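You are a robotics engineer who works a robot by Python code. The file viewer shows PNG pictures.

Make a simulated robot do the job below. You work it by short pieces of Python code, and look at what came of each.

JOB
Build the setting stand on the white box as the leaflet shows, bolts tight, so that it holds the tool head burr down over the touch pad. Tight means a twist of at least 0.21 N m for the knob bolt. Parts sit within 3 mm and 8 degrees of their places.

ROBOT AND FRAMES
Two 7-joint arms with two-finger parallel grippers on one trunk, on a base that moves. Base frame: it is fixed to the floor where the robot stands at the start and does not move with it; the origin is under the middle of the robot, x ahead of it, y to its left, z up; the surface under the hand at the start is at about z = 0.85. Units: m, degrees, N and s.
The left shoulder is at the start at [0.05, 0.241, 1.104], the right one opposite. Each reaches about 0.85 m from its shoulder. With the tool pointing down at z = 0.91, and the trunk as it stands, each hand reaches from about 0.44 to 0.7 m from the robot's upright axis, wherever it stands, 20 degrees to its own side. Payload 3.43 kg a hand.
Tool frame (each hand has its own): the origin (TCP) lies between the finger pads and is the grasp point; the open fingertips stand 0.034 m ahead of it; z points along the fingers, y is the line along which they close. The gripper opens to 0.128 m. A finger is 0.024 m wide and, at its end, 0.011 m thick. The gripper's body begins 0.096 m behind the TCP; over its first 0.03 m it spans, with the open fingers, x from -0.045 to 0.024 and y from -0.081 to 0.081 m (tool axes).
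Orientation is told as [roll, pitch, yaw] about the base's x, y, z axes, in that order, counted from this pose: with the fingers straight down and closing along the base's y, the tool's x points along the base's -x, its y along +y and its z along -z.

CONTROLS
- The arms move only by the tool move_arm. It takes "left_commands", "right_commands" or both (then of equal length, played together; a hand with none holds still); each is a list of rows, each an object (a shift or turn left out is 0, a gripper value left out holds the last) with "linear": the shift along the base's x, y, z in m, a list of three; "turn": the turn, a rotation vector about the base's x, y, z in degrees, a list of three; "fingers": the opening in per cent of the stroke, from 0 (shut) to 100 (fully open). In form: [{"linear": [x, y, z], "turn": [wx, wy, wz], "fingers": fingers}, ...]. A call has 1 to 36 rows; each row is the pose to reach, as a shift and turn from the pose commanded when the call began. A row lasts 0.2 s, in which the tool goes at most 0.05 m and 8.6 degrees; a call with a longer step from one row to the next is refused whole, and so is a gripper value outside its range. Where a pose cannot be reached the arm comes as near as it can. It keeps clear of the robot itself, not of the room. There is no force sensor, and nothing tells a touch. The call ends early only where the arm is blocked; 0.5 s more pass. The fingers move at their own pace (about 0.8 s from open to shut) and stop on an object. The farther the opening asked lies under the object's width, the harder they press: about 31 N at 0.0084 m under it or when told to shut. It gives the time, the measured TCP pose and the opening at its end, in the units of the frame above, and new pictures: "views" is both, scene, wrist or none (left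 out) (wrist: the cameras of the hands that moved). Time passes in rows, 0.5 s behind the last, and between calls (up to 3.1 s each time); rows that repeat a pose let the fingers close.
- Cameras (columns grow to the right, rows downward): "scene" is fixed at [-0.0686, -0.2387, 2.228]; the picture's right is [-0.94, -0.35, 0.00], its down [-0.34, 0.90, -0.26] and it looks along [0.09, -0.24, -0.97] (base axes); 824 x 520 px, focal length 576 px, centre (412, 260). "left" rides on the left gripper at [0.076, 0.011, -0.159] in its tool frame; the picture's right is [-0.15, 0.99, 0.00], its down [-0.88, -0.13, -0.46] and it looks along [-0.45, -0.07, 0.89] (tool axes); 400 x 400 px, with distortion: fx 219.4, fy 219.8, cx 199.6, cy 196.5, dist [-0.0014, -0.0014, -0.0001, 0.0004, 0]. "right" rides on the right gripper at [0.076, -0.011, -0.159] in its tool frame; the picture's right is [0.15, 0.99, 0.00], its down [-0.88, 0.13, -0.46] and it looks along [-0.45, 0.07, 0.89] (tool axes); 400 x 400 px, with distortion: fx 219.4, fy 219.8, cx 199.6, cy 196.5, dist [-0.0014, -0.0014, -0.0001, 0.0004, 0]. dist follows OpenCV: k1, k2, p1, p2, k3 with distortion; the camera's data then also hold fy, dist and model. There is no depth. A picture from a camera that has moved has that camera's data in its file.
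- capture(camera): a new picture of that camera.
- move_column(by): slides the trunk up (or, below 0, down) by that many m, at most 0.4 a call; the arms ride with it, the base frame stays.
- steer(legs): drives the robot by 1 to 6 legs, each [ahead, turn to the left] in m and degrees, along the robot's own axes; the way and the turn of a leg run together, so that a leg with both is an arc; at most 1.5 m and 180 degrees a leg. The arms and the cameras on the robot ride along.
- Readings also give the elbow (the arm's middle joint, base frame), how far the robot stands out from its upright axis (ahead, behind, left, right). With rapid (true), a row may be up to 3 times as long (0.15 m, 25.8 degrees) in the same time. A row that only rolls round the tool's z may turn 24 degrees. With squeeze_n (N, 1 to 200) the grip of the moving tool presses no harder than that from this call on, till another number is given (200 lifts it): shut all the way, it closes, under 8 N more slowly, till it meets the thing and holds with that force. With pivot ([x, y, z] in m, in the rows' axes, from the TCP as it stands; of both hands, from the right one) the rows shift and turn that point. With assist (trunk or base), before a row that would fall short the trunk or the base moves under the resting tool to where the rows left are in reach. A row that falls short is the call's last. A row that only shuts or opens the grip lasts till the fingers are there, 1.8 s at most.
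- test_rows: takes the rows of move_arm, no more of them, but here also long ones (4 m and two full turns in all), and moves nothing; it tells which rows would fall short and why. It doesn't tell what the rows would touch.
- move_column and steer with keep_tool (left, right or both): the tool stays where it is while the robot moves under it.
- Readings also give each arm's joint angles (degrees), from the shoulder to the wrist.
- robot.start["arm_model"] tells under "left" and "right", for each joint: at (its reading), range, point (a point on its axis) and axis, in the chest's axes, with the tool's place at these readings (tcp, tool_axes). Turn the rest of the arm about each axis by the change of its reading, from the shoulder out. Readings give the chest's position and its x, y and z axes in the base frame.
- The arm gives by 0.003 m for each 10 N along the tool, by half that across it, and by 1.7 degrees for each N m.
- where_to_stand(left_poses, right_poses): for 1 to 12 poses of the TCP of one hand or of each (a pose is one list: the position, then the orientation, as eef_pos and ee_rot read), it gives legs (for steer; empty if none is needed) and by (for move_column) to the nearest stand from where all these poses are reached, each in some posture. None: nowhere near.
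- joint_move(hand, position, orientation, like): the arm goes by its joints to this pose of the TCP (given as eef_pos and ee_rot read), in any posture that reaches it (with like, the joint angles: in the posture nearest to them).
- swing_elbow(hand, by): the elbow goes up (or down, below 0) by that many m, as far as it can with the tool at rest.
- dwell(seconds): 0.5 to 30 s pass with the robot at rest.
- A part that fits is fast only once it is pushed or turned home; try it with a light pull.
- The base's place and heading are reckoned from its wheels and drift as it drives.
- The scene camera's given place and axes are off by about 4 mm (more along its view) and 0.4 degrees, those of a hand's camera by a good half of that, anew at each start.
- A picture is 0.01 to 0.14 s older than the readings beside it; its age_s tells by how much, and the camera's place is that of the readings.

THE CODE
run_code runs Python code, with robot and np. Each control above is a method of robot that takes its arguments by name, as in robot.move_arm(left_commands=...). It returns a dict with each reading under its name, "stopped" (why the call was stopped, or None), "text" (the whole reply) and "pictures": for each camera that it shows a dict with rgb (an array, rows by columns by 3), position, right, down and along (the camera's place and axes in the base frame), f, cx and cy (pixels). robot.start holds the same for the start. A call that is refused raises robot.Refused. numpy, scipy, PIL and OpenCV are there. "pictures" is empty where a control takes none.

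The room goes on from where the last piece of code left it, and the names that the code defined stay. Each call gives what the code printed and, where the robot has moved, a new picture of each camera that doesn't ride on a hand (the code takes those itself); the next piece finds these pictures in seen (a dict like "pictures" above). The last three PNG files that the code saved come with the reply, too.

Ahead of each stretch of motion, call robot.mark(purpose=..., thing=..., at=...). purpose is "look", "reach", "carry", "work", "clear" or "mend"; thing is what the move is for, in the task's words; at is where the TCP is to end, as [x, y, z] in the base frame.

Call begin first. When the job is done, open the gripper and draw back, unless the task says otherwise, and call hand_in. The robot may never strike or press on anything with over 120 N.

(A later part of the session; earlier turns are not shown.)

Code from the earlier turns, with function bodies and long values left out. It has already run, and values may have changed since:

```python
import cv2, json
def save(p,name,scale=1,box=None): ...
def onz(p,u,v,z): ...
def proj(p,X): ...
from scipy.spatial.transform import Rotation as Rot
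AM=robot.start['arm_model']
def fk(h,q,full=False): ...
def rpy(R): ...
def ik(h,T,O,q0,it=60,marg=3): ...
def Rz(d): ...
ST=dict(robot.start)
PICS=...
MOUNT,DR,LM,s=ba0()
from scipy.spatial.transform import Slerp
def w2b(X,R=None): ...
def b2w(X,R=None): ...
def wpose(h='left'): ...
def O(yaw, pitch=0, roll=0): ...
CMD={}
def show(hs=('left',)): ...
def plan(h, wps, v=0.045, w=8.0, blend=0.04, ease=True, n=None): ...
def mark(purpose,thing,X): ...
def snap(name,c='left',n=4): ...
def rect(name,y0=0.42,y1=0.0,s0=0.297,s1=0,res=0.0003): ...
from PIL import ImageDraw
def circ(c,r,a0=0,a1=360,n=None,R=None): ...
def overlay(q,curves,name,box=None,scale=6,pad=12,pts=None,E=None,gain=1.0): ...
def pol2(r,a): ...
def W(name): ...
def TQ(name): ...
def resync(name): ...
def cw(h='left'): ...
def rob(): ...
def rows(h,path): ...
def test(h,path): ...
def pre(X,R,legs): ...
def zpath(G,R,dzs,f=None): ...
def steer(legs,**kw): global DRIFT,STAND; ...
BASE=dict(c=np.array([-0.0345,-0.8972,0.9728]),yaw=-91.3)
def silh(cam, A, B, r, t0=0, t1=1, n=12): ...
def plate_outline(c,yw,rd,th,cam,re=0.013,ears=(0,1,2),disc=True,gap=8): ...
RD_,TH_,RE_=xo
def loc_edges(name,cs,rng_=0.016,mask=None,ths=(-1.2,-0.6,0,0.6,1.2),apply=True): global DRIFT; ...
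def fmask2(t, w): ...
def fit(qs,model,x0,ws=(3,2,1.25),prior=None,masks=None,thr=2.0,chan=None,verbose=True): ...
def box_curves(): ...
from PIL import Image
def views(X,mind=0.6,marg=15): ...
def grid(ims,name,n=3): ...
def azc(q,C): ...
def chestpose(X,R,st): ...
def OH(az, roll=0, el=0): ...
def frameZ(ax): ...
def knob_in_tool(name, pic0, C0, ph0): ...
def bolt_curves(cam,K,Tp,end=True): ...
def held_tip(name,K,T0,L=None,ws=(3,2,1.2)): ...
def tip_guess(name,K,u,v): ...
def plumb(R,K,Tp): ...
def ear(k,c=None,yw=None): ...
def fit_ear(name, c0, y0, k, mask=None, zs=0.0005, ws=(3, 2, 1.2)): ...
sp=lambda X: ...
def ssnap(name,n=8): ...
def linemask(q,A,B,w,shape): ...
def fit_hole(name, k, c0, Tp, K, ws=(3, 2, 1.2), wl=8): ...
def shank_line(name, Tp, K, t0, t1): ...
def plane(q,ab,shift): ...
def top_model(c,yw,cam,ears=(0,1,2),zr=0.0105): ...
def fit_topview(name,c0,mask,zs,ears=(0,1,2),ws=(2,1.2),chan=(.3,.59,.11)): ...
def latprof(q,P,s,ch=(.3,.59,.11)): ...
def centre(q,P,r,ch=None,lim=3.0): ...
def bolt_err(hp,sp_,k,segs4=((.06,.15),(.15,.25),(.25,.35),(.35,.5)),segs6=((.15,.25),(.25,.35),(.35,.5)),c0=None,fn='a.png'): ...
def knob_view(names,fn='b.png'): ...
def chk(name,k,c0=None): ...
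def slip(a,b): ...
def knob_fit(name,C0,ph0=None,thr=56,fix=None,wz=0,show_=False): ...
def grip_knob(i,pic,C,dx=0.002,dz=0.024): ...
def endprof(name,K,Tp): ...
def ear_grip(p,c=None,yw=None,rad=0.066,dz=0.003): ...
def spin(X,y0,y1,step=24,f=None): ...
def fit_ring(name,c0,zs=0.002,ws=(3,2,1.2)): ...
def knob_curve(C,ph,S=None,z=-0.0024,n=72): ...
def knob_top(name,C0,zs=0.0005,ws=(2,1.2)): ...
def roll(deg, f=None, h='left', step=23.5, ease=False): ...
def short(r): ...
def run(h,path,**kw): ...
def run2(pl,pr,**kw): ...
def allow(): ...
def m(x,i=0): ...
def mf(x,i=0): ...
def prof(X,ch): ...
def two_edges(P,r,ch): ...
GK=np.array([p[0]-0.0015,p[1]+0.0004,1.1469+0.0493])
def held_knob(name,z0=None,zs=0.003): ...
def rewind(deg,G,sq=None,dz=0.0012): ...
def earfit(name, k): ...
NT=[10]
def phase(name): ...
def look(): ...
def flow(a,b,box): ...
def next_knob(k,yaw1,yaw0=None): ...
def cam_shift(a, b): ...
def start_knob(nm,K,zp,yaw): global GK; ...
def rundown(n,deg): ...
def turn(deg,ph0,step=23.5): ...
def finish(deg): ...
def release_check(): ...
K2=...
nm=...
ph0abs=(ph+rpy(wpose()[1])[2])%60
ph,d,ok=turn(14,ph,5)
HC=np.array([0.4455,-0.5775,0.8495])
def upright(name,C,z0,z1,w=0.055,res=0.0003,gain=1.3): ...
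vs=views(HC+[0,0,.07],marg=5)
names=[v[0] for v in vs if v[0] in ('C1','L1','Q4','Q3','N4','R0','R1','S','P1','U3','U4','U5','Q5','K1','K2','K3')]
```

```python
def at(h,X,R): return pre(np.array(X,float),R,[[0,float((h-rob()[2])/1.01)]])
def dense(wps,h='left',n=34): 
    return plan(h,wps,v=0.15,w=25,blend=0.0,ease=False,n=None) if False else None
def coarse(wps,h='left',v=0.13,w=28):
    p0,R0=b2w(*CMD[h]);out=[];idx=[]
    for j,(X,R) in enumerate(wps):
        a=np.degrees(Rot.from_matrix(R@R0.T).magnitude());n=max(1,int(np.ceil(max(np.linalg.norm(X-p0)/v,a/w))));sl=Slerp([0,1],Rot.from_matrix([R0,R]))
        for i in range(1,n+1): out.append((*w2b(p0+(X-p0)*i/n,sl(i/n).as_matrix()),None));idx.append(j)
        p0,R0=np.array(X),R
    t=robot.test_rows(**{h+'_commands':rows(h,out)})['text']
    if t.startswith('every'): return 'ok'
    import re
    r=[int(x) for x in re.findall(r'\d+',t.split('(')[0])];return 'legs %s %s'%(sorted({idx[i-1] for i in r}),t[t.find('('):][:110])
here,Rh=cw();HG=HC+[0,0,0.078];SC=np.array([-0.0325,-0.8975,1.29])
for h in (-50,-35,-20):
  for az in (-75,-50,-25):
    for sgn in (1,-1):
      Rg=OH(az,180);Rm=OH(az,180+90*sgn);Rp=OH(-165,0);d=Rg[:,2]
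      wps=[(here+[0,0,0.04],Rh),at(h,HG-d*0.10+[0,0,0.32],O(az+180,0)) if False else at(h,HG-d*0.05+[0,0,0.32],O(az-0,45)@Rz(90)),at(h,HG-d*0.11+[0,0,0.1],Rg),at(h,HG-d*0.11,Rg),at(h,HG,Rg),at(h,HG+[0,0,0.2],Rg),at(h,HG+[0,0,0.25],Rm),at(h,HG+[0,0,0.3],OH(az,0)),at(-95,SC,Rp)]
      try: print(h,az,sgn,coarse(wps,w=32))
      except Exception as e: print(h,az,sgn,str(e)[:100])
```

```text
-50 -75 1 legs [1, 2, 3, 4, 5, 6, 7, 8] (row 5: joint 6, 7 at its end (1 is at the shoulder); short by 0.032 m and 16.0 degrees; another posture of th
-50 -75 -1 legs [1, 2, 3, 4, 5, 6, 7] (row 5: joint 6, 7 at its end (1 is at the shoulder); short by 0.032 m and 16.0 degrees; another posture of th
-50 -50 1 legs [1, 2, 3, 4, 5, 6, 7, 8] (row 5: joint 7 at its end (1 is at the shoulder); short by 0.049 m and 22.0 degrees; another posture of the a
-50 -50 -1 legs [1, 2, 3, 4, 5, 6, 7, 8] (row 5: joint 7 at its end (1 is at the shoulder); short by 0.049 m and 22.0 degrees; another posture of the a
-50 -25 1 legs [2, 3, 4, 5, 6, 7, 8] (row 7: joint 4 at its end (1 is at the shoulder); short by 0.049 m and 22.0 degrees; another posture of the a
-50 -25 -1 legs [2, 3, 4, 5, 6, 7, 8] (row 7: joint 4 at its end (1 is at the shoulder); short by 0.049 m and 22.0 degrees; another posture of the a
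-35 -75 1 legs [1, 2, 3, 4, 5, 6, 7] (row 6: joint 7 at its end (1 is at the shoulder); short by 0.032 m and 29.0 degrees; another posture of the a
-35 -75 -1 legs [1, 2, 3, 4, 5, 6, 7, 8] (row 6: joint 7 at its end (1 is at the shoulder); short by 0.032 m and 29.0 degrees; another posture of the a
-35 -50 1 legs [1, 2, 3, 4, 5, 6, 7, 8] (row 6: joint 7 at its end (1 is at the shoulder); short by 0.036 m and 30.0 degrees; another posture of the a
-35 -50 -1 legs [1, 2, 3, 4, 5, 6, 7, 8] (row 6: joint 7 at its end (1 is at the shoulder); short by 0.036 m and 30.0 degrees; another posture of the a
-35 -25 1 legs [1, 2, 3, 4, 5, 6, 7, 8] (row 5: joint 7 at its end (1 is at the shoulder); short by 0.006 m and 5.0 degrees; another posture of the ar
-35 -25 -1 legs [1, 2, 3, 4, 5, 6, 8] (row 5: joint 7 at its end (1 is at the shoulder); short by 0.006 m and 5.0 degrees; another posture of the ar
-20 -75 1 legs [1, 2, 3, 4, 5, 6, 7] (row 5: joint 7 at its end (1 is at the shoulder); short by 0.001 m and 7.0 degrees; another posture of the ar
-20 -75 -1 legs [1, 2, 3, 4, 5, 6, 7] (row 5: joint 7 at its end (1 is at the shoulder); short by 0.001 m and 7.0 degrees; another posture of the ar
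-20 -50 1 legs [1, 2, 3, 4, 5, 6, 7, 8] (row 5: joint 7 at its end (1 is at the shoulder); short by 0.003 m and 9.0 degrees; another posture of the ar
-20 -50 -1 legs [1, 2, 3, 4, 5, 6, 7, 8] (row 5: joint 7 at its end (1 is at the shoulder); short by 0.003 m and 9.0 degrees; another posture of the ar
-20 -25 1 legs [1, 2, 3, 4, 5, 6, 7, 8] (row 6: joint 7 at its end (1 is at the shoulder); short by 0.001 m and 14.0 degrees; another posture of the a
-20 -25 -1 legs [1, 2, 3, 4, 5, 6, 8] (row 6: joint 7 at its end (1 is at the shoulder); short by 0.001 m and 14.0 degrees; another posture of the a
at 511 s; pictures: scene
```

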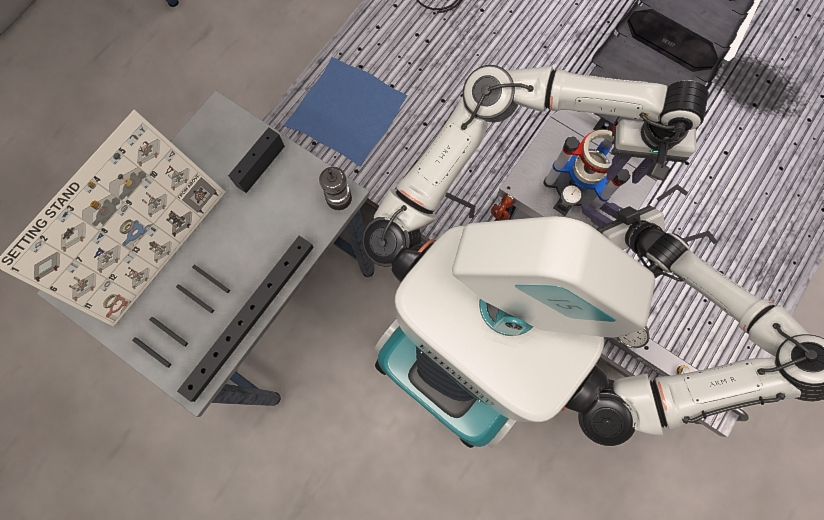

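```python
rng=np.random.default_rng(1)
def sols(X,R,st,h='left',n=25,marg=4):
    T,Ot=chestpose(X,R,st);lo,hi=np.array(AM[h]['range']).T;out=[]
    for i in range(n):
        q,e=ik(h,T,Ot,lo+(hi-lo)*rng.uniform(.1,.9,7),marg=marg,it=40)
        if e<1e-3: out.append(q)
    return out
def rfelb(q,h='left'): return fk(h,q,True)[2][3].round(2)
xr_,yr_,_=rob()
for h,az,cz in ((-50,-60,1.205),(-35,-60,1.205),(-35,-85,1.205),(-20,-50,1.205),(-20,-75,1.205),(-35,-60,1.05)):
    st=(xr_,yr_,h,cz);S_=[q for q in sols(HG,OH(az,180),st,n=40) if q[1]<90 and q[5]>0];S_.sort(key=lambda q:q[0]);print('pick',h,az,cz)
    for q in S_[::max(1,len(S_)//4)]+S_[-1:]: print('    ',q.round(0),rfelb(q))
for az in (-150,-170,-190):
    st=(xr_,yr_,-95,1.205);S_=[q for q in sols(SC,OH(az,0),st,n=40) if q[1]<90 and q[5]>0];S_.sort(key=lambda q:q[0]);print('put',az)
    for q in S_[::max(1,len(S_)//4)]+S_[-1:]: print('    ',q.round(0),rfelb(q))
```

```text
pick -50 -60 1.205
     [ -34.   20.    2.  124.    6.    1. -168.] [-0.09  0.35 -0.25]
     [ -33.   20.    2.  124.    6.    1. -168.] [-0.09  0.35 -0.25]
     [-24. -18.  25. 124. -99.  41. -84.] [-0.06  0.15 -0.28]
     [-24. -19.  26. 124. -99.  42. -84.] [-0.05  0.15 -0.28]
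     [  73.   63. -142.  124.  115.   82.  134.] [ 0.19  0.51 -0.06]
pick -35 -60 1.205
     [ -18.   -2.    2.  116. -107.   29.  -72.] [-0.02  0.23 -0.3 ]
     [ -15.  -19.   13.  116. -110.   45.  -81.] [-0.01  0.15 -0.29]
     [ -14.   24.  -17.  116. -157.    4.   -5.] [-0.    0.36 -0.28]
     [-13.  28. -20. 116. 148.   5.  53.] [ 0.01  0.38 -0.27]
     [ 20.  55. -67. 116. 109.  39. 116.] [ 0.12  0.48 -0.18]
     [  75.   47. -135.  116.  120.   71.  134.] [ 0.26  0.46 -0.07]
pick -35 -85 1.205
     [ -6.  17.   2. 104. -80.  48. -80.] [ 0.04  0.33 -0.3 ]
     [   2.   47.  -30.  104.  -25.   21. -115.] [ 0.08  0.46 -0.22]
     [  16.   57.  -51.  104.   20.   21. -153.] [ 0.11  0.49 -0.17]
     [  27.   60.  -65.  104.   40.   24. -168.] [ 0.13  0.5  -0.15]
     [  84.   52. -141.  104.   85.   54.  168.] [ 0.25  0.48 -0.04]
pick -20 -50 1.205
     [ -13.  -19.   -7.  108. -120.   30.  -78.] [ 0.    0.14 -0.29]
     [ -13.  -19.   -7.  108. -120.   30.  -78.] [ 0.    0.14 -0.29]
     [  -7.    2.  -23.  108. -145.   12.  -35.] [ 0.03  0.25 -0.31]
     [  -6.    6.  -26.  108. -160.   10.  -17.] [ 0.04  0.26 -0.31]
     [  54.   35. -104.  108.  125.   57.  115.] [ 0.26  0.4  -0.16]
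     [  73.   27. -128.  108.  132.   72.  128.] [ 0.32  0.37 -0.09]
pick -20 -75 1.205
     [   1.  -14.    6.   99. -108.   63.  -81.] [ 0.08  0.17 -0.3 ]
     [ 12.  28. -37.  99. -66.  19. -84.] [ 0.13  0.37 -0.27]
     [  19.   34.  -47.   99.  -40.   12. -104.] [ 0.15  0.4  -0.25]
     [  31.   40.  -65.   99.   32.   11. -167.] [ 0.18  0.43 -0.21]
     [ 42.  43. -81.  99.  64.  18. 168.] [ 0.21  0.44 -0.18]
     [  66.   41. -112.   99.   88.   35.  158.] [ 0.27  0.43 -0.11]
pick -35 -60 1.05
     [  -5.   -5.    3.  138. -143.   51.  -31.] [ 0.04  0.21 -0.31]
     [  -4.   20.   -8.  138. -157.   38.    1.] [ 0.05  0.34 -0.29]
     [  -4.   22.  -10.  138. -159.   37.    5.] [ 0.05  0.35 -0.29]
     [ 19.  58. -42. 138. 158.  38.  74.] [ 0.12  0.5  -0.16]
     [ 104.   58. -138.  138.  140.   62.  123.] [0.22 0.5  0.03]
     [ 104.   58. -138.  138.  140.   62.  123.] [0.22 0.5  0.03]
put -150
     [  44.   -8.    4.  127. -129.   92.  168.] [ 0.28  0.2  -0.21]
     [  52.   37.  -24.  127. -114.   51. -167.] [ 0.26  0.42 -0.14]
     [  73.   55.  -51.  127. -115.   29. -151.] [ 0.23  0.49 -0.04]
     [ 119.   61. -105.  127. -160.   10.  -93.] [0.2  0.5  0.08]
     [ 145.   53. -135.  127.  129.   15.  -12.] [0.18 0.48 0.15]
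put -170
     [ 72.  53. -51. 110. -51.  34. 144.] [ 0.24  0.48 -0.05]
     [ 92.  58. -77. 110. -24.  26. 123.] [0.23 0.49 0.01]
     [ 99.  59. -85. 110. -14.  25. 115.] [0.23 0.5  0.03]
     [ 123.   57. -115.  110.   23.   26.   84.] [0.21 0.49 0.09]
     [ 137.   51. -133.  110.   46.   32.   66.] [0.2  0.47 0.14]
put -190
     [ 64.  33. -32.  90. -48.  68. 134.] [ 0.3  0.4 -0.1]
     [ 68.  37. -39.  89. -41.  64. 130.] [ 0.29  0.42 -0.08]
     [ 88.  47. -71.  89. -14.  55. 111.] [ 0.27  0.46 -0.  ]
     [ 93.  48. -78.  89.  -8.  55. 107.] [0.27 0.46 0.01]
     [102.  49. -92.  89.   3.  54.  99.] [0.26 0.46 0.05]
     [102.  49. -92.  89.   3.  54.  99.] [0.26 0.46 0.05]
at 511 s; pictures: none, as the robot has not moved
```

```python
import re
def crows(wps,h,v=0.13,w=30):
    p0,R0=b2w(*CMD[h]);out=[];idx=[]
    for j,(X,R) in enumerate(wps):
        a=np.degrees(Rot.from_matrix(R@R0.T).magnitude());n=max(1,int(np.ceil(max(np.linalg.norm(X-p0)/v,a/w))));sl=Slerp([0,1],Rot.from_matrix([R0,R]))
        for i in range(1,n+1): out.append((*w2b(p0+(X-p0)*i/n,sl(i/n).as_matrix()),None));idx.append(j)
        p0,R0=np.array(X),R
    return out,idx
def coarse2(wl,wr,**kw):
    pl,il=crows(wl,'left',**kw);pr,ir=crows(wr,'right',**kw);n=max(len(pl),len(pr));pl+=[pl[-1]]*(n-len(pl));pr+=[pr[-1]]*(n-len(pr));il+=[il[-1]]*(n-len(il));ir+=[ir[-1]]*(n-len(ir))
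    t=robot.test_rows(left_commands=rows('left',pl),right_commands=rows('right',pr))['text']
    if t.startswith('every'): return 'ok'
    o=[]
    for ln in t.split('\n'):
        idx=il if ln.startswith('left') else ir;r=[int(x) for x in re.findall(r'\d+',ln.split('(')[0])];o.append('%s legs %s %s'%(ln[:5],sorted({idx[i-1] for i in r}),ln[ln.find('('):][:95]))
    return ' | '.join(o)
hr,Rr=cw('right');BOSS=np.array([-0.0325,-0.8975,1.36])
away=[(here+[0,0,0.04],Rh),(here+[0.2,0,0.05],Rh)]
for h in (-95,-85,-75):
    for az in (-31,-10,10):
        for p in (45,):
            R=O(az,p);u=pol2(1,az)
            print('right',h,az,p,coarse2(away,[(hr-Rr[:,2]*0.08,Rr),at(h,BOSS-u*0.14+[0,0,0.02],R),at(h,BOSS,R),at(h,BOSS-[0,0,0.17],R),at(h,BOSS-u*0.12,R)]))
rest=[(hr-Rr[:,2]*0.08,Rr),at(-85,BOSS-pol2(0.16,-25)+[0,0,0.02],O(-25,45))]
for h,az in ((-35,-60),(-35,-85),(-45,-70),(-25,-65)):
  for pr_ in (90,-90):
    Rg=OH(az,180);d=Rg[:,2]
    wps=[(here+[0,0,0.04],Rh),at(h,HG-d*0.04+[0,0,0.32],O(az,45)@Rz(pr_)),at(h,HG-d*0.08+[0,0,0.3],Rg),at(h,HG-d*0.11,Rg),at(h,HG,Rg),at(h,HG+[0,0,0.2],Rg)]
    print('left',h,az,pr_,coarse2(wps,rest))
```

```text
right -95 -31 45 right legs [1, 2, 3] (row 2: joint 1, 7 at its end (1 is at the shoulder); short by 0.048 m and 1.0 degrees; another
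right -95 -10 45 right legs [1, 2, 3, 4] (row 2: joint 1, 7 at its end (1 is at the shoulder); short by 0.098 m and 7.0 degrees; another
right -95 10 45 right legs [1, 2, 3, 4] (row 2: joint 1, 7 at its end (1 is at the shoulder); short by 0.108 m and 13.0 degrees; anothe
right -85 -31 45 ok
right -85 -10 45 right legs [1, 2, 3, 4] (row 2: joint 1, 7 at its end (1 is at the shoulder); short by 0.104 m and 4.0 degrees; another
right -85 10 45 right legs [1, 2, 3, 4] (row 2: joint 1, 7 at its end (1 is at the shoulder); short by 0.111 m and 10.0 degrees; anothe
right -75 -31 45 ok
right -75 -10 45 right legs [1, 2, 3, 4] (row 2: joint 1, 7 at its end (1 is at the shoulder); short by 0.112 m and 2.0 degrees; another
right -75 10 45 right legs [1, 2, 3, 4] (row 2: joint 1, 7 at its end (1 is at the shoulder); short by 0.12 m and 7.0 degrees; another 
left -35 -60 90 left  legs [1, 2, 3, 4, 5] (row 6: joint 7 at its end (1 is at the shoulder); short by 0.019 m and 16.0 degrees; another p | right legs [1] (row 2: joint 1, 7 at its end (1 is at the shoulder); short by 0.086 m and 2.0 degrees; another
left -35 -60 -90 left  legs [2, 3, 4, 5] (row 6: joint 4 at its end (1 is at the shoulder); short by 0.008 m and 14.0 degrees; another p | right legs [1] (row 2: joint 1, 7 at its end (1 is at the shoulder); short by 0.086 m and 1.0 degrees; another
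left -35 -85 90 left  legs [1, 2, 3, 4, 5] (row 5: joint 7 at its end (1 is at the shoulder); short by 0.01 m and 9.0 degrees; another pos | right legs [1] (row 2: joint 1, 7 at its end (1 is at the shoulder); short by 0.086 m and 1.0 degrees; another
left -35 -85 -90 right legs [1] (row 2: joint 1, 7 at its end (1 is at the shoulder); short by 0.086 m and 2.0 degrees; another
left -45 -70 90 left  legs [1, 2, 3, 4, 5] (row 6: joint 7 at its end (1 is at the shoulder); short by 0.034 m and 20.0 degrees; the last  | right legs [1] (row 2: joint 1, 7 at its end (1 is at the shoulder); short by 0.086 m and 2.0 degrees; another
left -45 -70 -90 left  legs [2, 3, 4, 5] (row 6: joint 4 at its end (1 is at the shoulder); short by 0.005 m and 8.0 degrees; the last p | right legs [1] (row 2: joint 1, 7 at its end (1 is at the shoulder); short by 0.086 m and 1.0 degrees; another
left -25 -65 90 left  legs [1, 2, 3, 4, 5] (row 6: joint 7 at its end (1 is at the shoulder); short by 0.016 m and 26.0 degrees; another p | right legs [1] (row 2: joint 1, 7 at its end (1 is at the shoulder); short by 0.086 m and 1.0 degrees; another
left -25 -65 -90 left  legs [2, 3] (row 7: joint 4 at its end (1 is at the shoulder); short by 0.005 m and 6.0 degrees; another po | right legs [1] (row 2: joint 1, 7 at its end (1 is at the shoulder); short by 0.086 m and 2.0 degrees; another
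at 511 s; pictures: scene
```

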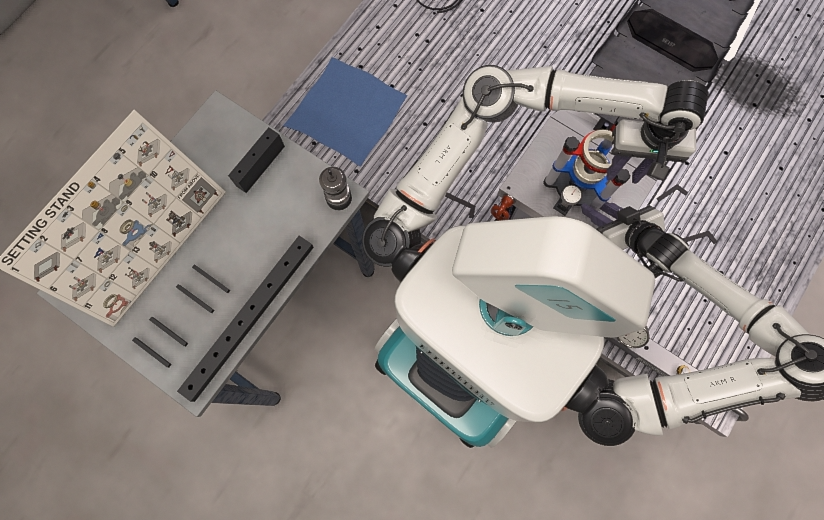

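```python
HG=HC+[0,0,0.076];EL=15
for h in (-85,-78):
    for az in (-38,-48):
        R=O(az,45);u=pol2(1,az)
        print('right',h,az,coarse2(away,[(hr-Rr[:,2]*0.07,Rz(-3)@Rr),at(h,BOSS-u*0.16+[0,0,0.02],R),at(h,BOSS,R),at(h,BOSS-[0,0,0.17],R),at(h,BOSS-u*0.12,R)]))
rest=[(hr-Rr[:,2]*0.07,Rz(-3)@Rr),at(-82,BOSS-pol2(0.16,-45)+[0,0,0.02],O(-45,45))]
for h,az in ((-35,-80),(-40,-85),(-45,-90),(-30,-80)):
  for azp in (-145,-160):
    Rg=OH(az,180,EL);d=Rg[:,2]
    wps=[(here+[0,0,0.04],Rh),at(h,HG+[0,0,0.32],O(az,40)@Rz(-90)),at(h,HG-d*0.03+[0,0,0.28],Rg),at(h,HG-d*0.11,Rg),at(h,HG,Rg),at(h,HG+[0,0,0.2],Rg)]
    Rf=OH(az,0,-EL)
    res_=[coarse2(wps+[at(h,HG+[0,0,0.22],OH(az,180+90*sg,0)),at(h,HG+[0,0,0.25],Rf),at(-82,SC,OH(azp,0,-EL))],rest,w=33,v=0.16) for sg in (1,-1)]
    print('left',h,az,azp,res_)
```

```text
right -85 -38 ok
right -85 -48 right legs [2] (row 6: joint 2 at its end (1 is at the shoulder); short by 0.007 m and 0.0 degrees; another po
right -78 -38 ok
right -78 -48 ok
left -35 -80 -145 ['left  legs [3, 7, 8] (row 8: joint 3 at its end (1 is at the shoulder); short by 0.093 m and 0.0 degrees; another po', 'left  legs [3] (row 8: joint 3 at its end (1 is at the shoulder); short by 0.093 m and 0.0 degrees; another po']
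left -35 -80 -160 ['left  legs [3, 7, 8] (row 8: joint 3 at its end (1 is at the shoulder); short by 0.093 m and 0.0 degrees; another po', 'left  legs [3] (row 8: joint 3 at its end (1 is at the shoulder); short by 0.093 m and 0.0 degrees; another po']
left -40 -85 -145 ['left  legs [4] (row 9: joint 3, 7 at its end (1 is at the shoulder); short by 0.087 m and 0.0 degrees; another', 'left  legs [4, 6] (row 9: joint 3, 7 at its end (1 is at the shoulder); short by 0.087 m and 0.0 degrees; another']
left -40 -85 -160 ['left  legs [4] (row 9: joint 3, 7 at its end (1 is at the shoulder); short by 0.087 m and 0.0 degrees; another', 'left  legs [4, 6] (row 9: joint 3, 7 at its end (1 is at the shoulder); short by 0.087 m and 0.0 degrees; another']
left -45 -90 -145 ['left  legs [6, 7, 8] (row 14: joint 3, 7 at its end (1 is at the shoulder); short by 0.001 m and 6.0 degrees; anothe', 'ok']
left -45 -90 -160 ['left  legs [6, 7, 8] (row 14: joint 3, 7 at its end (1 is at the shoulder); short by 0.001 m and 6.0 degrees; anothe', 'ok']
left -30 -80 -145 ['ok', 'ok']
left -30 -80 -160 ['ok', 'ok']
at 511 s; pictures: scene
```

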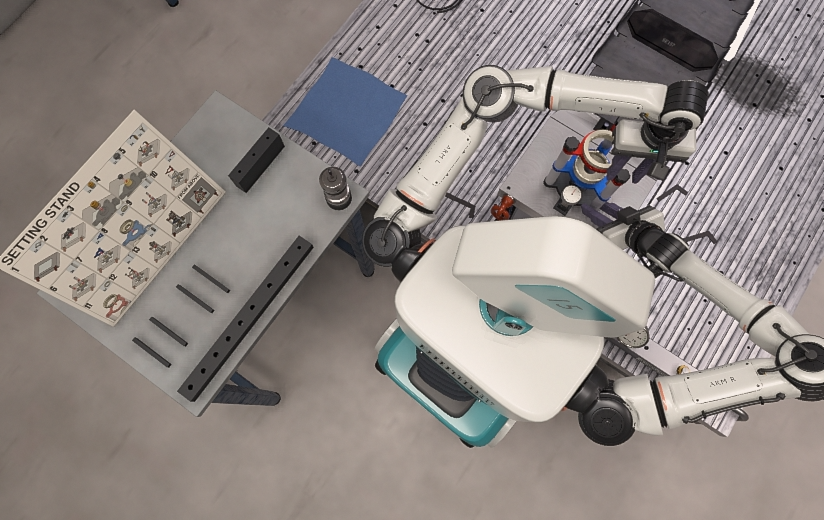

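```python
HPK=-30;AZ=-80;Rg=OH(AZ,180,EL);dg=Rg[:,2]
Xc,Rc=at(HPK,HG-dg*0.11+[0,0,0.295],Rg);print(Xc,rpy(Rc))
robot.mark(purpose='clear',thing='base',at=[float(v) for v in w2b(hr-Rr[:,2]*0.07)])
print(run('right',[(*CMD['right'],32)]))
keep=CMD['left'];pl=plan('left',[(here+[0,0,0.035],Rh,45)],ease=False);CMD['left']=pl[-1][:2];pl+=roll(rpy(Rh)[2]*0+(AZ-(HPK-rob()[2])+180)-rpy(Rh)[2],70);CMD['left']=pl[-1][:2]
pl+=plan('left',[(Xc,Rc,70)],w=8.4);CMD['left']=keep
WAIT=at(-80,BOSS-pol2(0.16,-40)+[0,0,0.02],O(-40,45));print(WAIT[0])
pr=plan('right',[(hr-Rr[:,2]*0.075,Rz(-3)@Rr,32),(np.r_[WAIT[0][:2]+[0.02,0],1.2],Rz(-14)@Rr,45),(*WAIT,45)],blend=0.04,v=0.035)
mark('reach','tool head',HG);print(len(pl),len(pr));ok=run2(pl,pr);show(('left','right'))
if ok:
    snap('Z0',n=6);steer([[0,float(HPK-rob()[2])/1.02]]);snap('Z1',n=6);show(('left','right'));save(W('Z1'),'a.png',2.5)
```

```text
[ 0.1071 -0.8589  1.249 ] [ 0.     75.     35.1601]
True
[-0.2486 -0.7517  1.38  ]
17 14
every row is in reach
stopped None t 516.0 robot [-0.1113, -0.4063, -105.5] chest z 1.2052
left w [ 0.1044 -0.8574  1.2508] rpy [-1.4 75.  33.8] open 0.0895 q [121.6, 88.4, -97.6, 133.0, -67.6, 31.7, -5.2] elbow [ 0.504 -0.534  1.218] cmd-meas mm [ 2.8 -1.4 -1.8]
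right w [-0.2487 -0.7502  1.38  ] rpy [ -0.1 -45.1 -54.6] open 0.0579 q [-7.6, 121.6, 65.3, 109.2, -45.6, 76.6, -164.7] elbow [-0.539 -0.452  1.381] cmd-meas mm [ 0.  -1.5  0. ]
taken [ -0.04   -0.417 -31.888] t 519.2
stopped None t 519.2 robot [-0.1153, -0.4084, -44.5] chest z 1.2052
left w [ 0.4242 -0.4878  1.2502] rpy [-1.2 75.  97. ] open 0.0895 q [121.6, 88.3, -97.4, 133.0, -67.6, 31.9, -5.1] elbow [0.314 0.015 1.219] cmd-meas mm [0. 0. 0.]
right w [ 0.1681 -0.7548  1.3776] rpy [ -0.  -45.2   8.4] open 0.0579 q [-7.6, 121.6, 65.3, 109.3, -45.7, 76.5, -164.6] elbow [-0.228 -0.877  1.383] cmd-meas mm [0. 0. 0.]
at 519 s; pictures: scene, a.png
```

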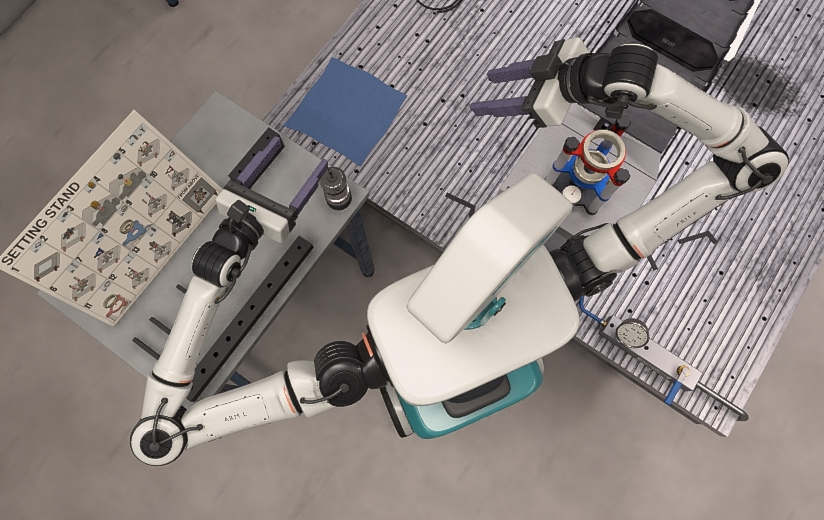

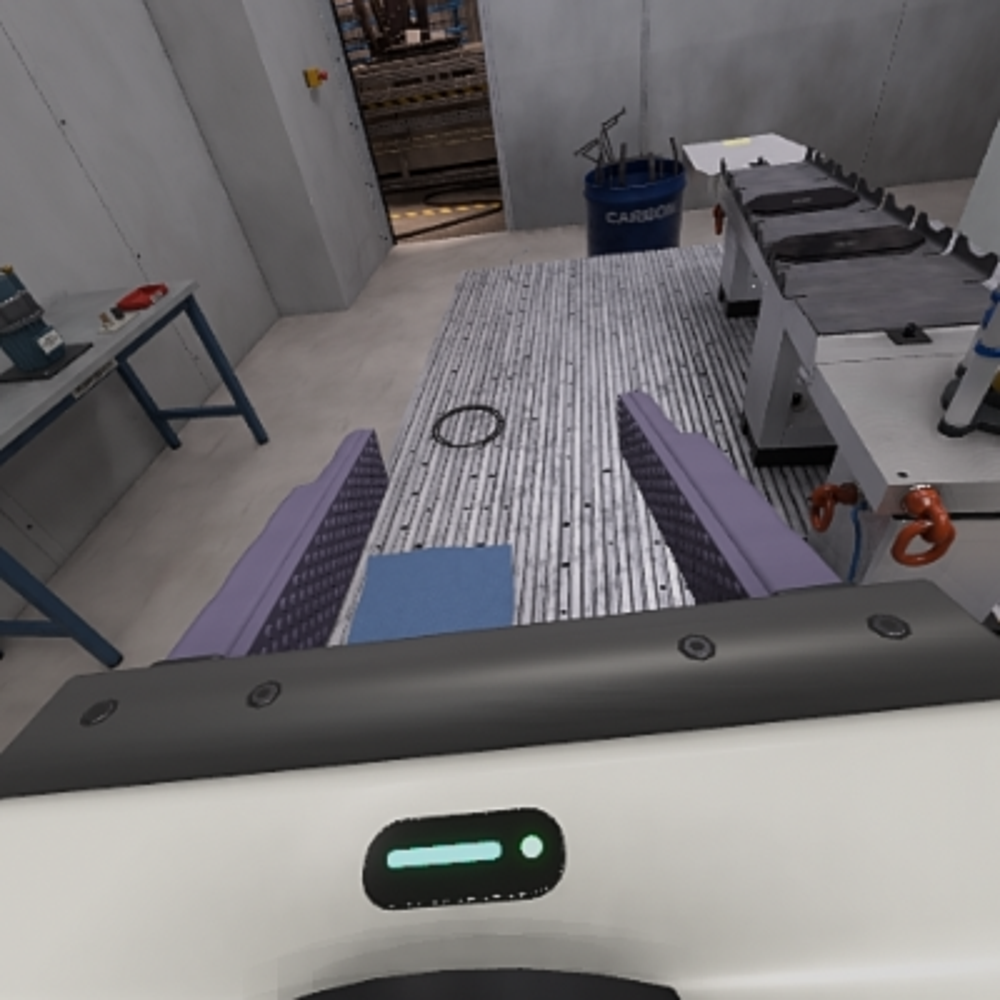

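```python
q=W('Z1');hole=min([c[0].mean(0) for c in box_curves()[:2]],key=lambda X:-X[0]);print(hole,proj(q,hole),np.array([903,474])/2.5,proj(q,LM['cloth']))
good=loc_edges('Z1',box_curves()+plate_outline(BASE['c'],BASE['yaw'],RD_,TH_,q['position'],RE_,ears=(1,),disc=False),0.02,apply=False)
print('hole seen at',onz(q,903/2.5,474/2.5,.9594))
mark('reach','tool head',HG)
path=plan('left',[(HG-dg*0.115+[0,0,0.10],Rg,70),(HG-dg*0.11,Rg,70)],v=0.045);print(test('left',path) and run('left',path))
snap('Z2',n=8);show();save(W('Z2'),'a.png',2.5);upright('Z2',HC,-0.03,0.2,res=0.00025).save('b.png')
```

```text
[ 0.0968 -0.7992  0.9594] [[360.7973 189.396 ]] [361.2 189.6] [[205.3585 270.8543]]
fit [-0.0014  0.0043  0.0006] n 73 med px 0.22
runner-up 0.96 good False robot [ -0.04   -0.417 -31.888]
hole seen at [ 0.0963 -0.7984  0.9594]
every row is in reach
True
stopped None t 524.6 robot [-0.1153, -0.4083, -44.5] chest z 1.2065
left w [ 0.4266 -0.4695  0.953 ] rpy [  0.7  75.4 100.6] open 0.0895 q [-21.3, 43.0, 4.8, 124.2, -85.9, 36.1, -53.9] elbow [ 0.192 -0.021  0.988] cmd-meas mm [ 0.4 -3.4  1. ]
at 525 s; pictures: scene, a.png, b.png
```

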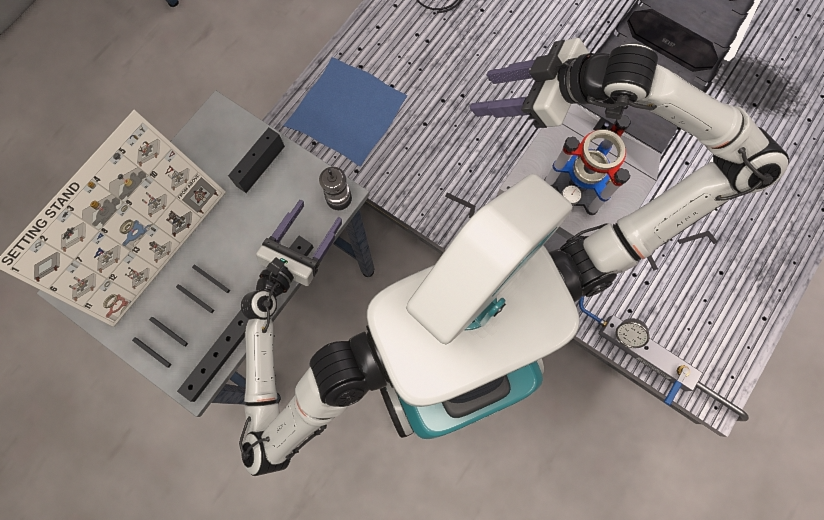

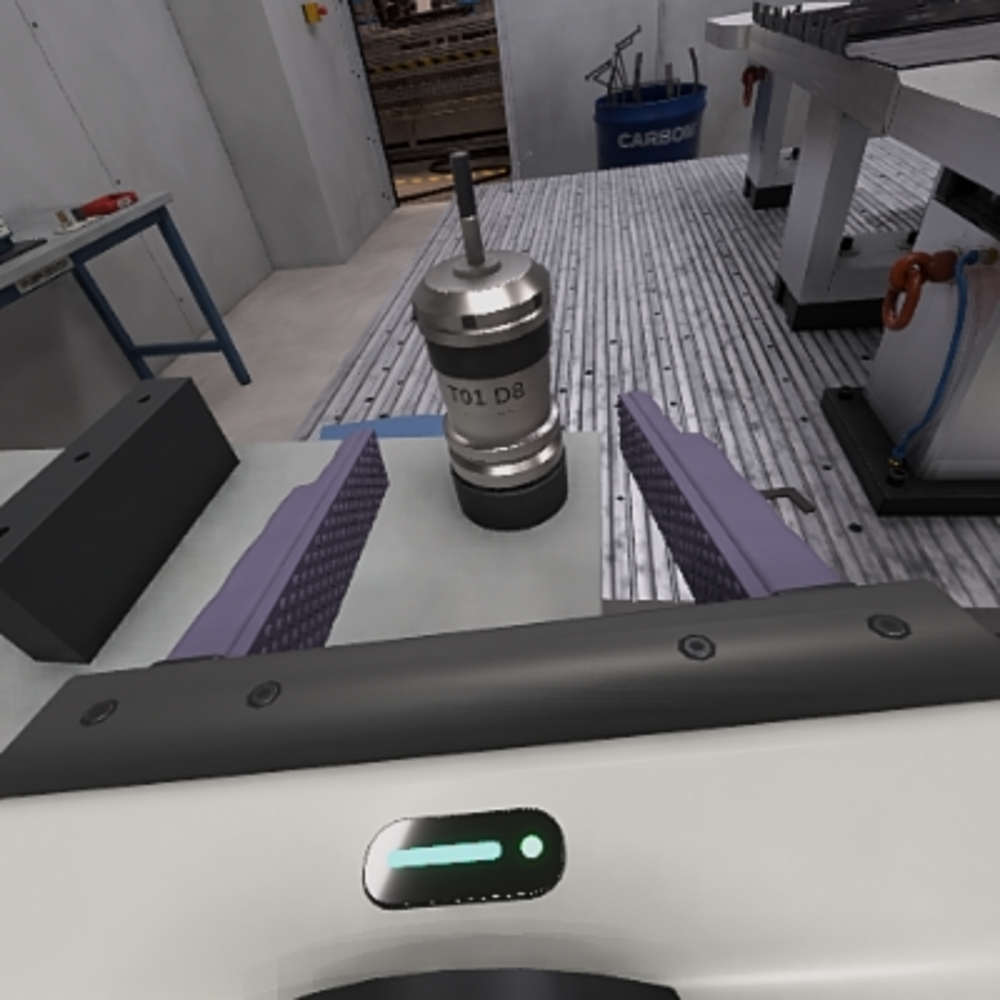

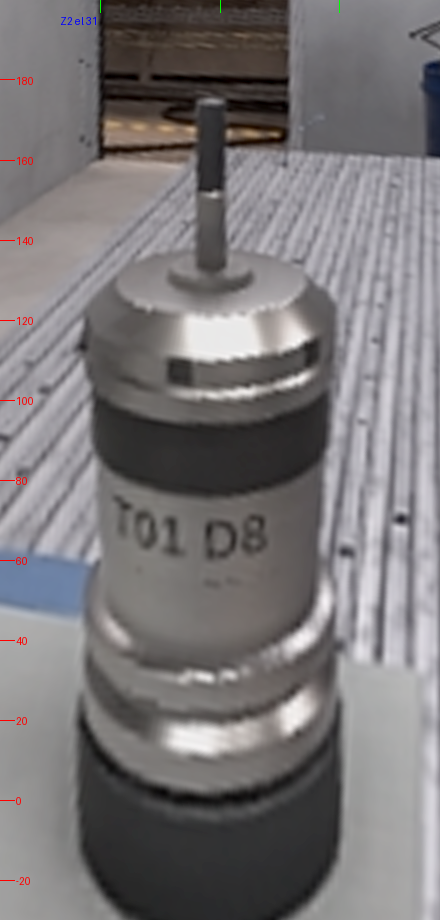

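```python
q=W('Z2');a=azc(q,HC);cam=q['position'];EZ_=np.array([0,0,1.])
def m(x,i=0):
    C=np.array([x[0],x[1],.8495]);Z=lambda z:C+EZ_*z
    return silh(cam,Z(.066),Z(.082),x[2],n=12)+silh(cam,Z(.004),Z(.02),x[3],n=10)+[circ(C,x[3],a-70,a+70,n=30),circ(Z(x[4]),.0289,a-60,a+60,n=24),circ(Z(x[5]),.0289,a-60,a+60,n=24)]+silh(cam,Z(.155),Z(.172),.0035,n=8)
v=np.cross([0,0,1.],pol2(1,a));c0=HC-0.0024*v
x=fit(q,m,[c0[0],c0[1],.0275,.0325,.092,.108],ws=(4,2,1.2),thr=3);HCn=np.array([x[0],x[1],.8495]);print((HCn-HC)*1e3)
overlay(q,m(x),'a.png',box=(150,50,250,220),scale=6,gain=1.4,pts=[HCn+[0,0,.175],HCn+[0,0,.131]])
print('table edges',onz(q,599/2.5,433/2.5,.8495),onz(q,603/2.5,610/2.5,.8495))
```

```text
fit [ 0.4475 -0.575   0.0278  0.0326  0.0936  0.1095] n 137 med px 0.1
[1.9972 2.5428 0.    ]
table edges [ 0.3974 -0.63    0.8495] [ 0.3955 -0.4925  0.8495]
at 525 s; pictures: a.png
```

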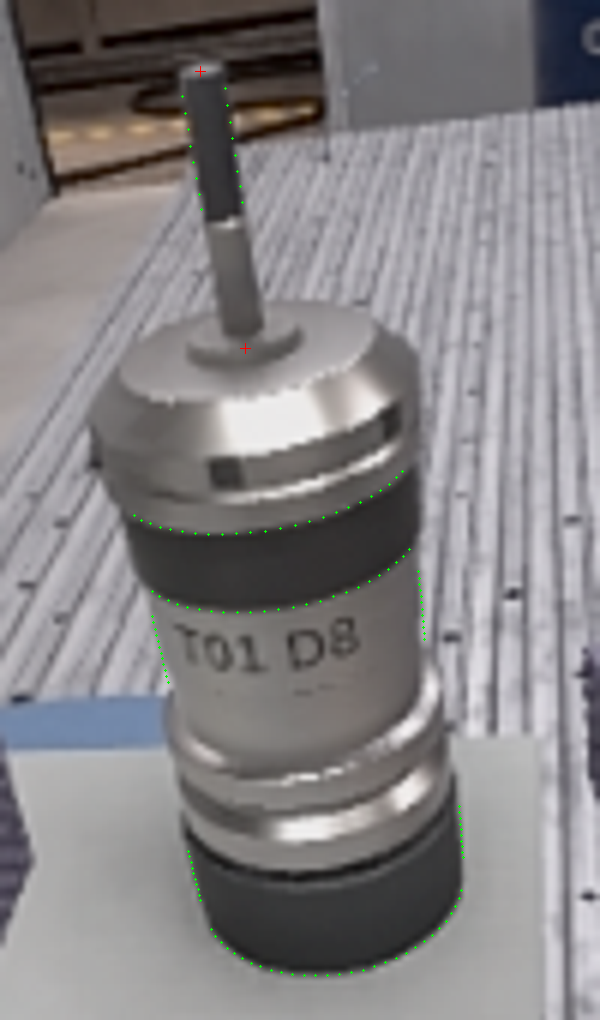

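```python
resync('Z2');HG=HCn+[0,0,0.0785];GH=HG-dg*0.002;mark('reach','tool head',GH)
path=plan('left',[(GH-dg*0.04,Rg,62),(GH,Rg,56)],v=0.035,blend=0)+[(*w2b(GH,Rg),0)]
ok=test('left',path) and run('left',path,squeeze_n=7.5);snap('Z3',n=6);show()
if ok and 0.052<ST['left_width']<0.06:
    mark('carry','tool head',GH+[0,0,0.06])
    path=zpath(GH,Rg,[0.0,0.003,0.012,0.03,0.05,0.06],0);print(test('left',path) and run('left',path,squeeze_n=200));snap('Z4',n=8);show()
    grid([Image.fromarray(W(k)['rgb']).resize((800,800),Image.BICUBIC) for k in ('Z3','Z4')],'a.png',2)
```

```text
every row is in reach
stopped None t 527.5 robot [-0.1153, -0.4084, -44.5] chest z 1.2056
left w [ 0.4441 -0.5782  0.9302] rpy [  0.1  74.8 100. ] open 0.0568 q [1.3, 33.3, -16.4, 113.7, -108.5, 35.0, -39.0] elbow [ 0.241 -0.108  0.943] cmd-meas mm [ 3.1  5.2 -1.7]
every row is in reach
True
stopped None t 529.8 robot [-0.1153, -0.4084, -44.5] chest z 1.2066
left w [ 0.4461 -0.5776  0.989 ] rpy [  0.4  74.5 100.5] open 0.0566 q [5.4, 34.4, -13.4, 121.1, -115.1, 42.5, -25.4] elbow [ 0.259 -0.111  0.95 ] cmd-meas mm [ 1.1  4.5 -0.5]
at 530 s; pictures: scene, a.png
```

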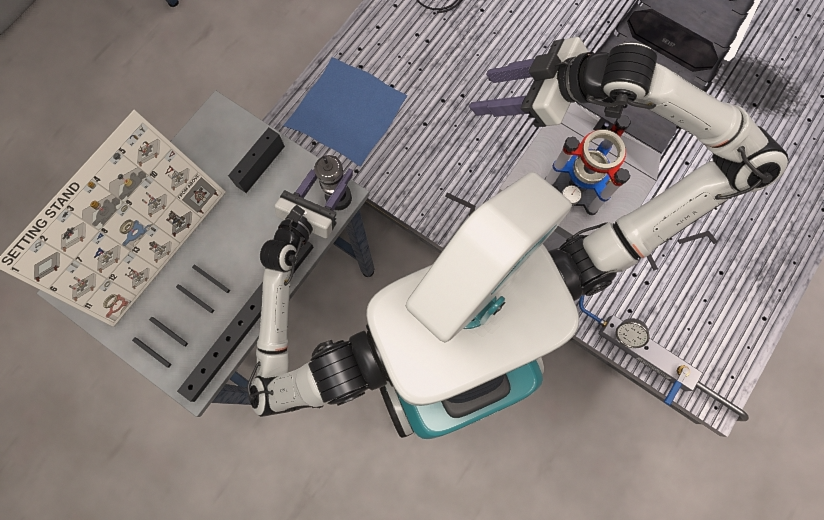

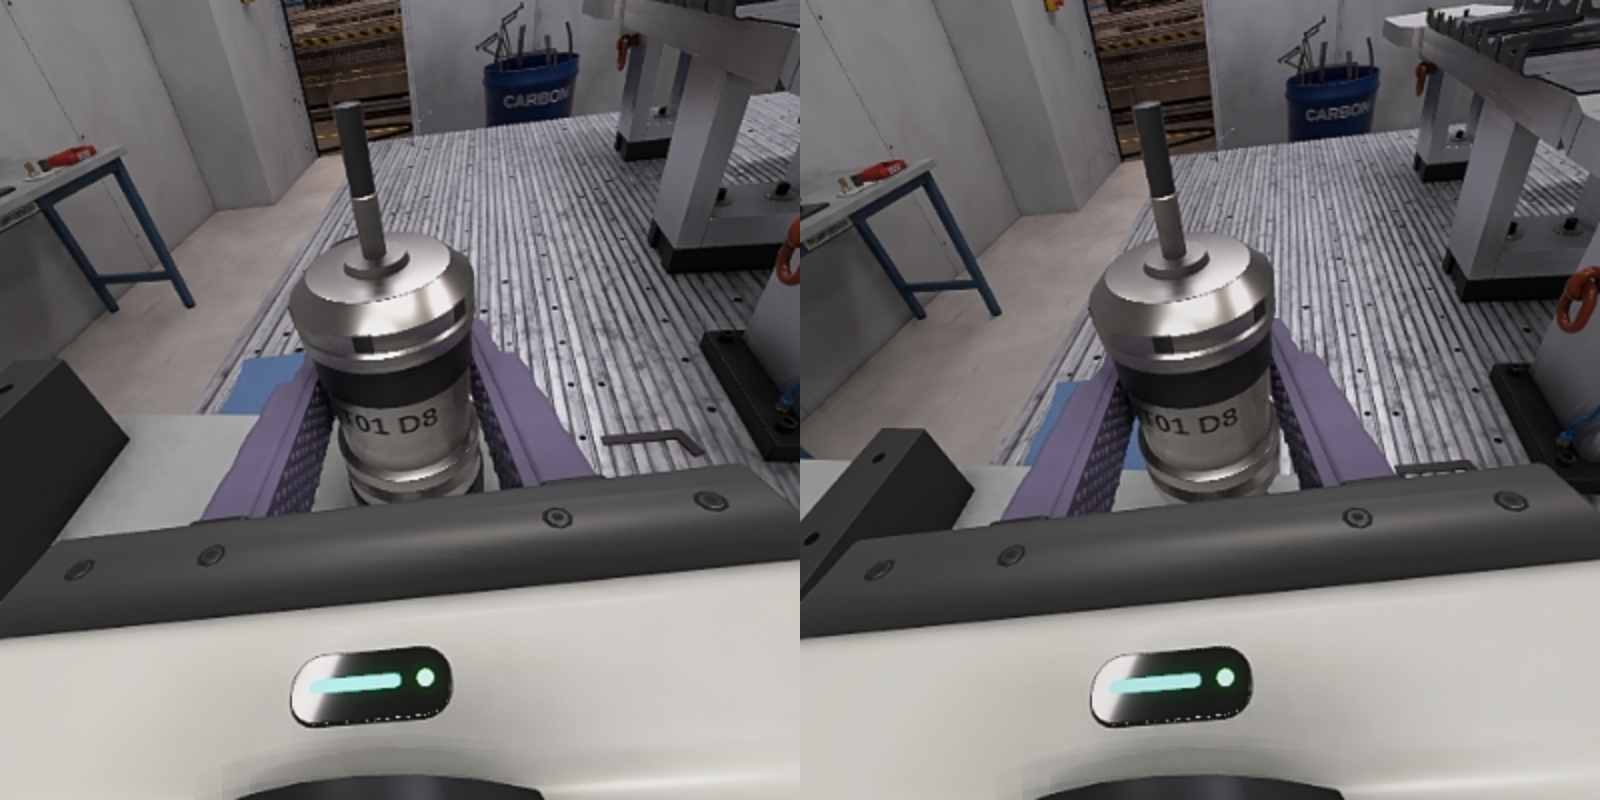

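```python
def head_curves(cam,B,ax,parts=('waist','band','nose','burr')):
    # B: the boss's end face centre; ax: unit vector from the boss to the burr
    Z=lambda z:B+ax*z;Rk=frameZ(ax);d=Rk.T@(cam-Z(.1));a=np.degrees(np.arctan2(d[1],d[0]));cs=[]
    if 'waist' in parts: cs+=silh(cam,Z(.066),Z(.088),.0278,n=12)
    if 'band' in parts: cs+=[circ(Z(.0936),.0289,a-60,a+60,n=24,R=Rk),circ(Z(.1095),.0289,a-60,a+60,n=24,R=Rk)]
    if 'burr' in parts: cs+=silh(cam,Z(.137),Z(.173),.0036,n=20)+[circ(Z(.175),.0036,a+140,a+220,n=5,R=Rk)]
    return cs
def held_head(name,B0,ax0):
    t=TQ(name)
    def un(x): ax=Rot.from_rotvec(np.array(x[3:6])*10).as_matrix()@ax0;return B0+ax0*.08+x[:3]-ax*.08,ax
    m=lambda x,i=0:head_curves(t['position'],*un(x))
    x=fit(t,m,[0]*6,ws=(4,2,1.2),prior=[.003,.003,.003,.003,.003,.003],masks=[fmask2(t,PICS[name]['width'])],thr=3);held_head.curves=m(x);B,ax=un(x)
    print(name,'grip point in tool mm',((B+ax*.0785)*1e3).round(1),'axis',ax.round(4));return B,ax
HB,HA=held_head('Z4',Rg.T@(HCn-GH),Rg.T@EZ_);print('nominal',Rg.T@EZ_)
overlay(TQ('Z4'),held_head.curves,'b.png',box=(130,40,260,260),scale=4.5,gain=1.3)
u=pol2(1,AZ);Fl=lambda th:Rot.from_rotvec(-np.radians(th)*u).as_matrix()@Rg
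Rput=OH(-150,0,-EL);Rput=frameZ(-(Rput@HA)).T@Rput;Xput=np.array([-0.0325,-0.8975,1.368])-Rput@HB
HPUT=-80;Xc,Rc=at(HPUT,Xput,Rput);print(Xc)
mark('carry','tool head',Xput)
path=plan('left',[(GH+[0,0,0.115],Fl(12)),(GH+[-0.008,-0.012,0.19],Fl(70)),(GH+[-0.025,-0.04,0.265],Fl(130)),(GH+[-0.06,-0.085,0.33],Rz(-8)@Fl(180)),(Xc,Rc)],blend=0.03,w=8.3)
print(len(path));ok=test('left',path) and run('left',path);snap('Z5',n=6);show(('left','right'));held_head('Z5',HB,HA);save(W('Z5'),'a.png',2.5)
```

```text
fit [-0.0008  0.0002  0.0003 -0.0001  0.0018 -0.0004] n 76 med px 0.23
Z4 grip point in tool mm [-0.8  0.2  2.4] axis [ 0.961  -0.0043 -0.2766]
nominal [ 0.9659  0.     -0.2588]
[ 0.323  -0.7299  1.288 ]
26
every row is in reach
stopped None t 536.1 robot [-0.1153, -0.4084, -44.5] chest z 1.2068
left w [ 0.3221 -0.7342  1.2892] rpy [178.3 -73.8  79.5] open 0.0566 q [36.5, -7.6, -16.2, 114.2, -115.1, 55.7, 154.3] elbow [ 0.273 -0.377  0.971] cmd-meas mm [ 0.8  4.3 -1.2]
right w [ 0.1689 -0.7542  1.3789] rpy [  0.1 -45.1   8.2] open 0.0579 q [-7.4, 121.7, 64.9, 109.4, -45.6, 76.4, -164.7] elbow [-0.229 -0.876  1.38 ] cmd-meas mm [-0.8 -0.7 -1.3]
fit [ 0.0012 -0.0001 -0.0006  0.0001  0.0021  0.0003] n 73 med px 0.18
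Z5 grip point in tool mm [0.4 0.1 1.8] axis [ 0.955  -0.001  -0.2965]
at 536 s; pictures: scene, b.png, a.png
```

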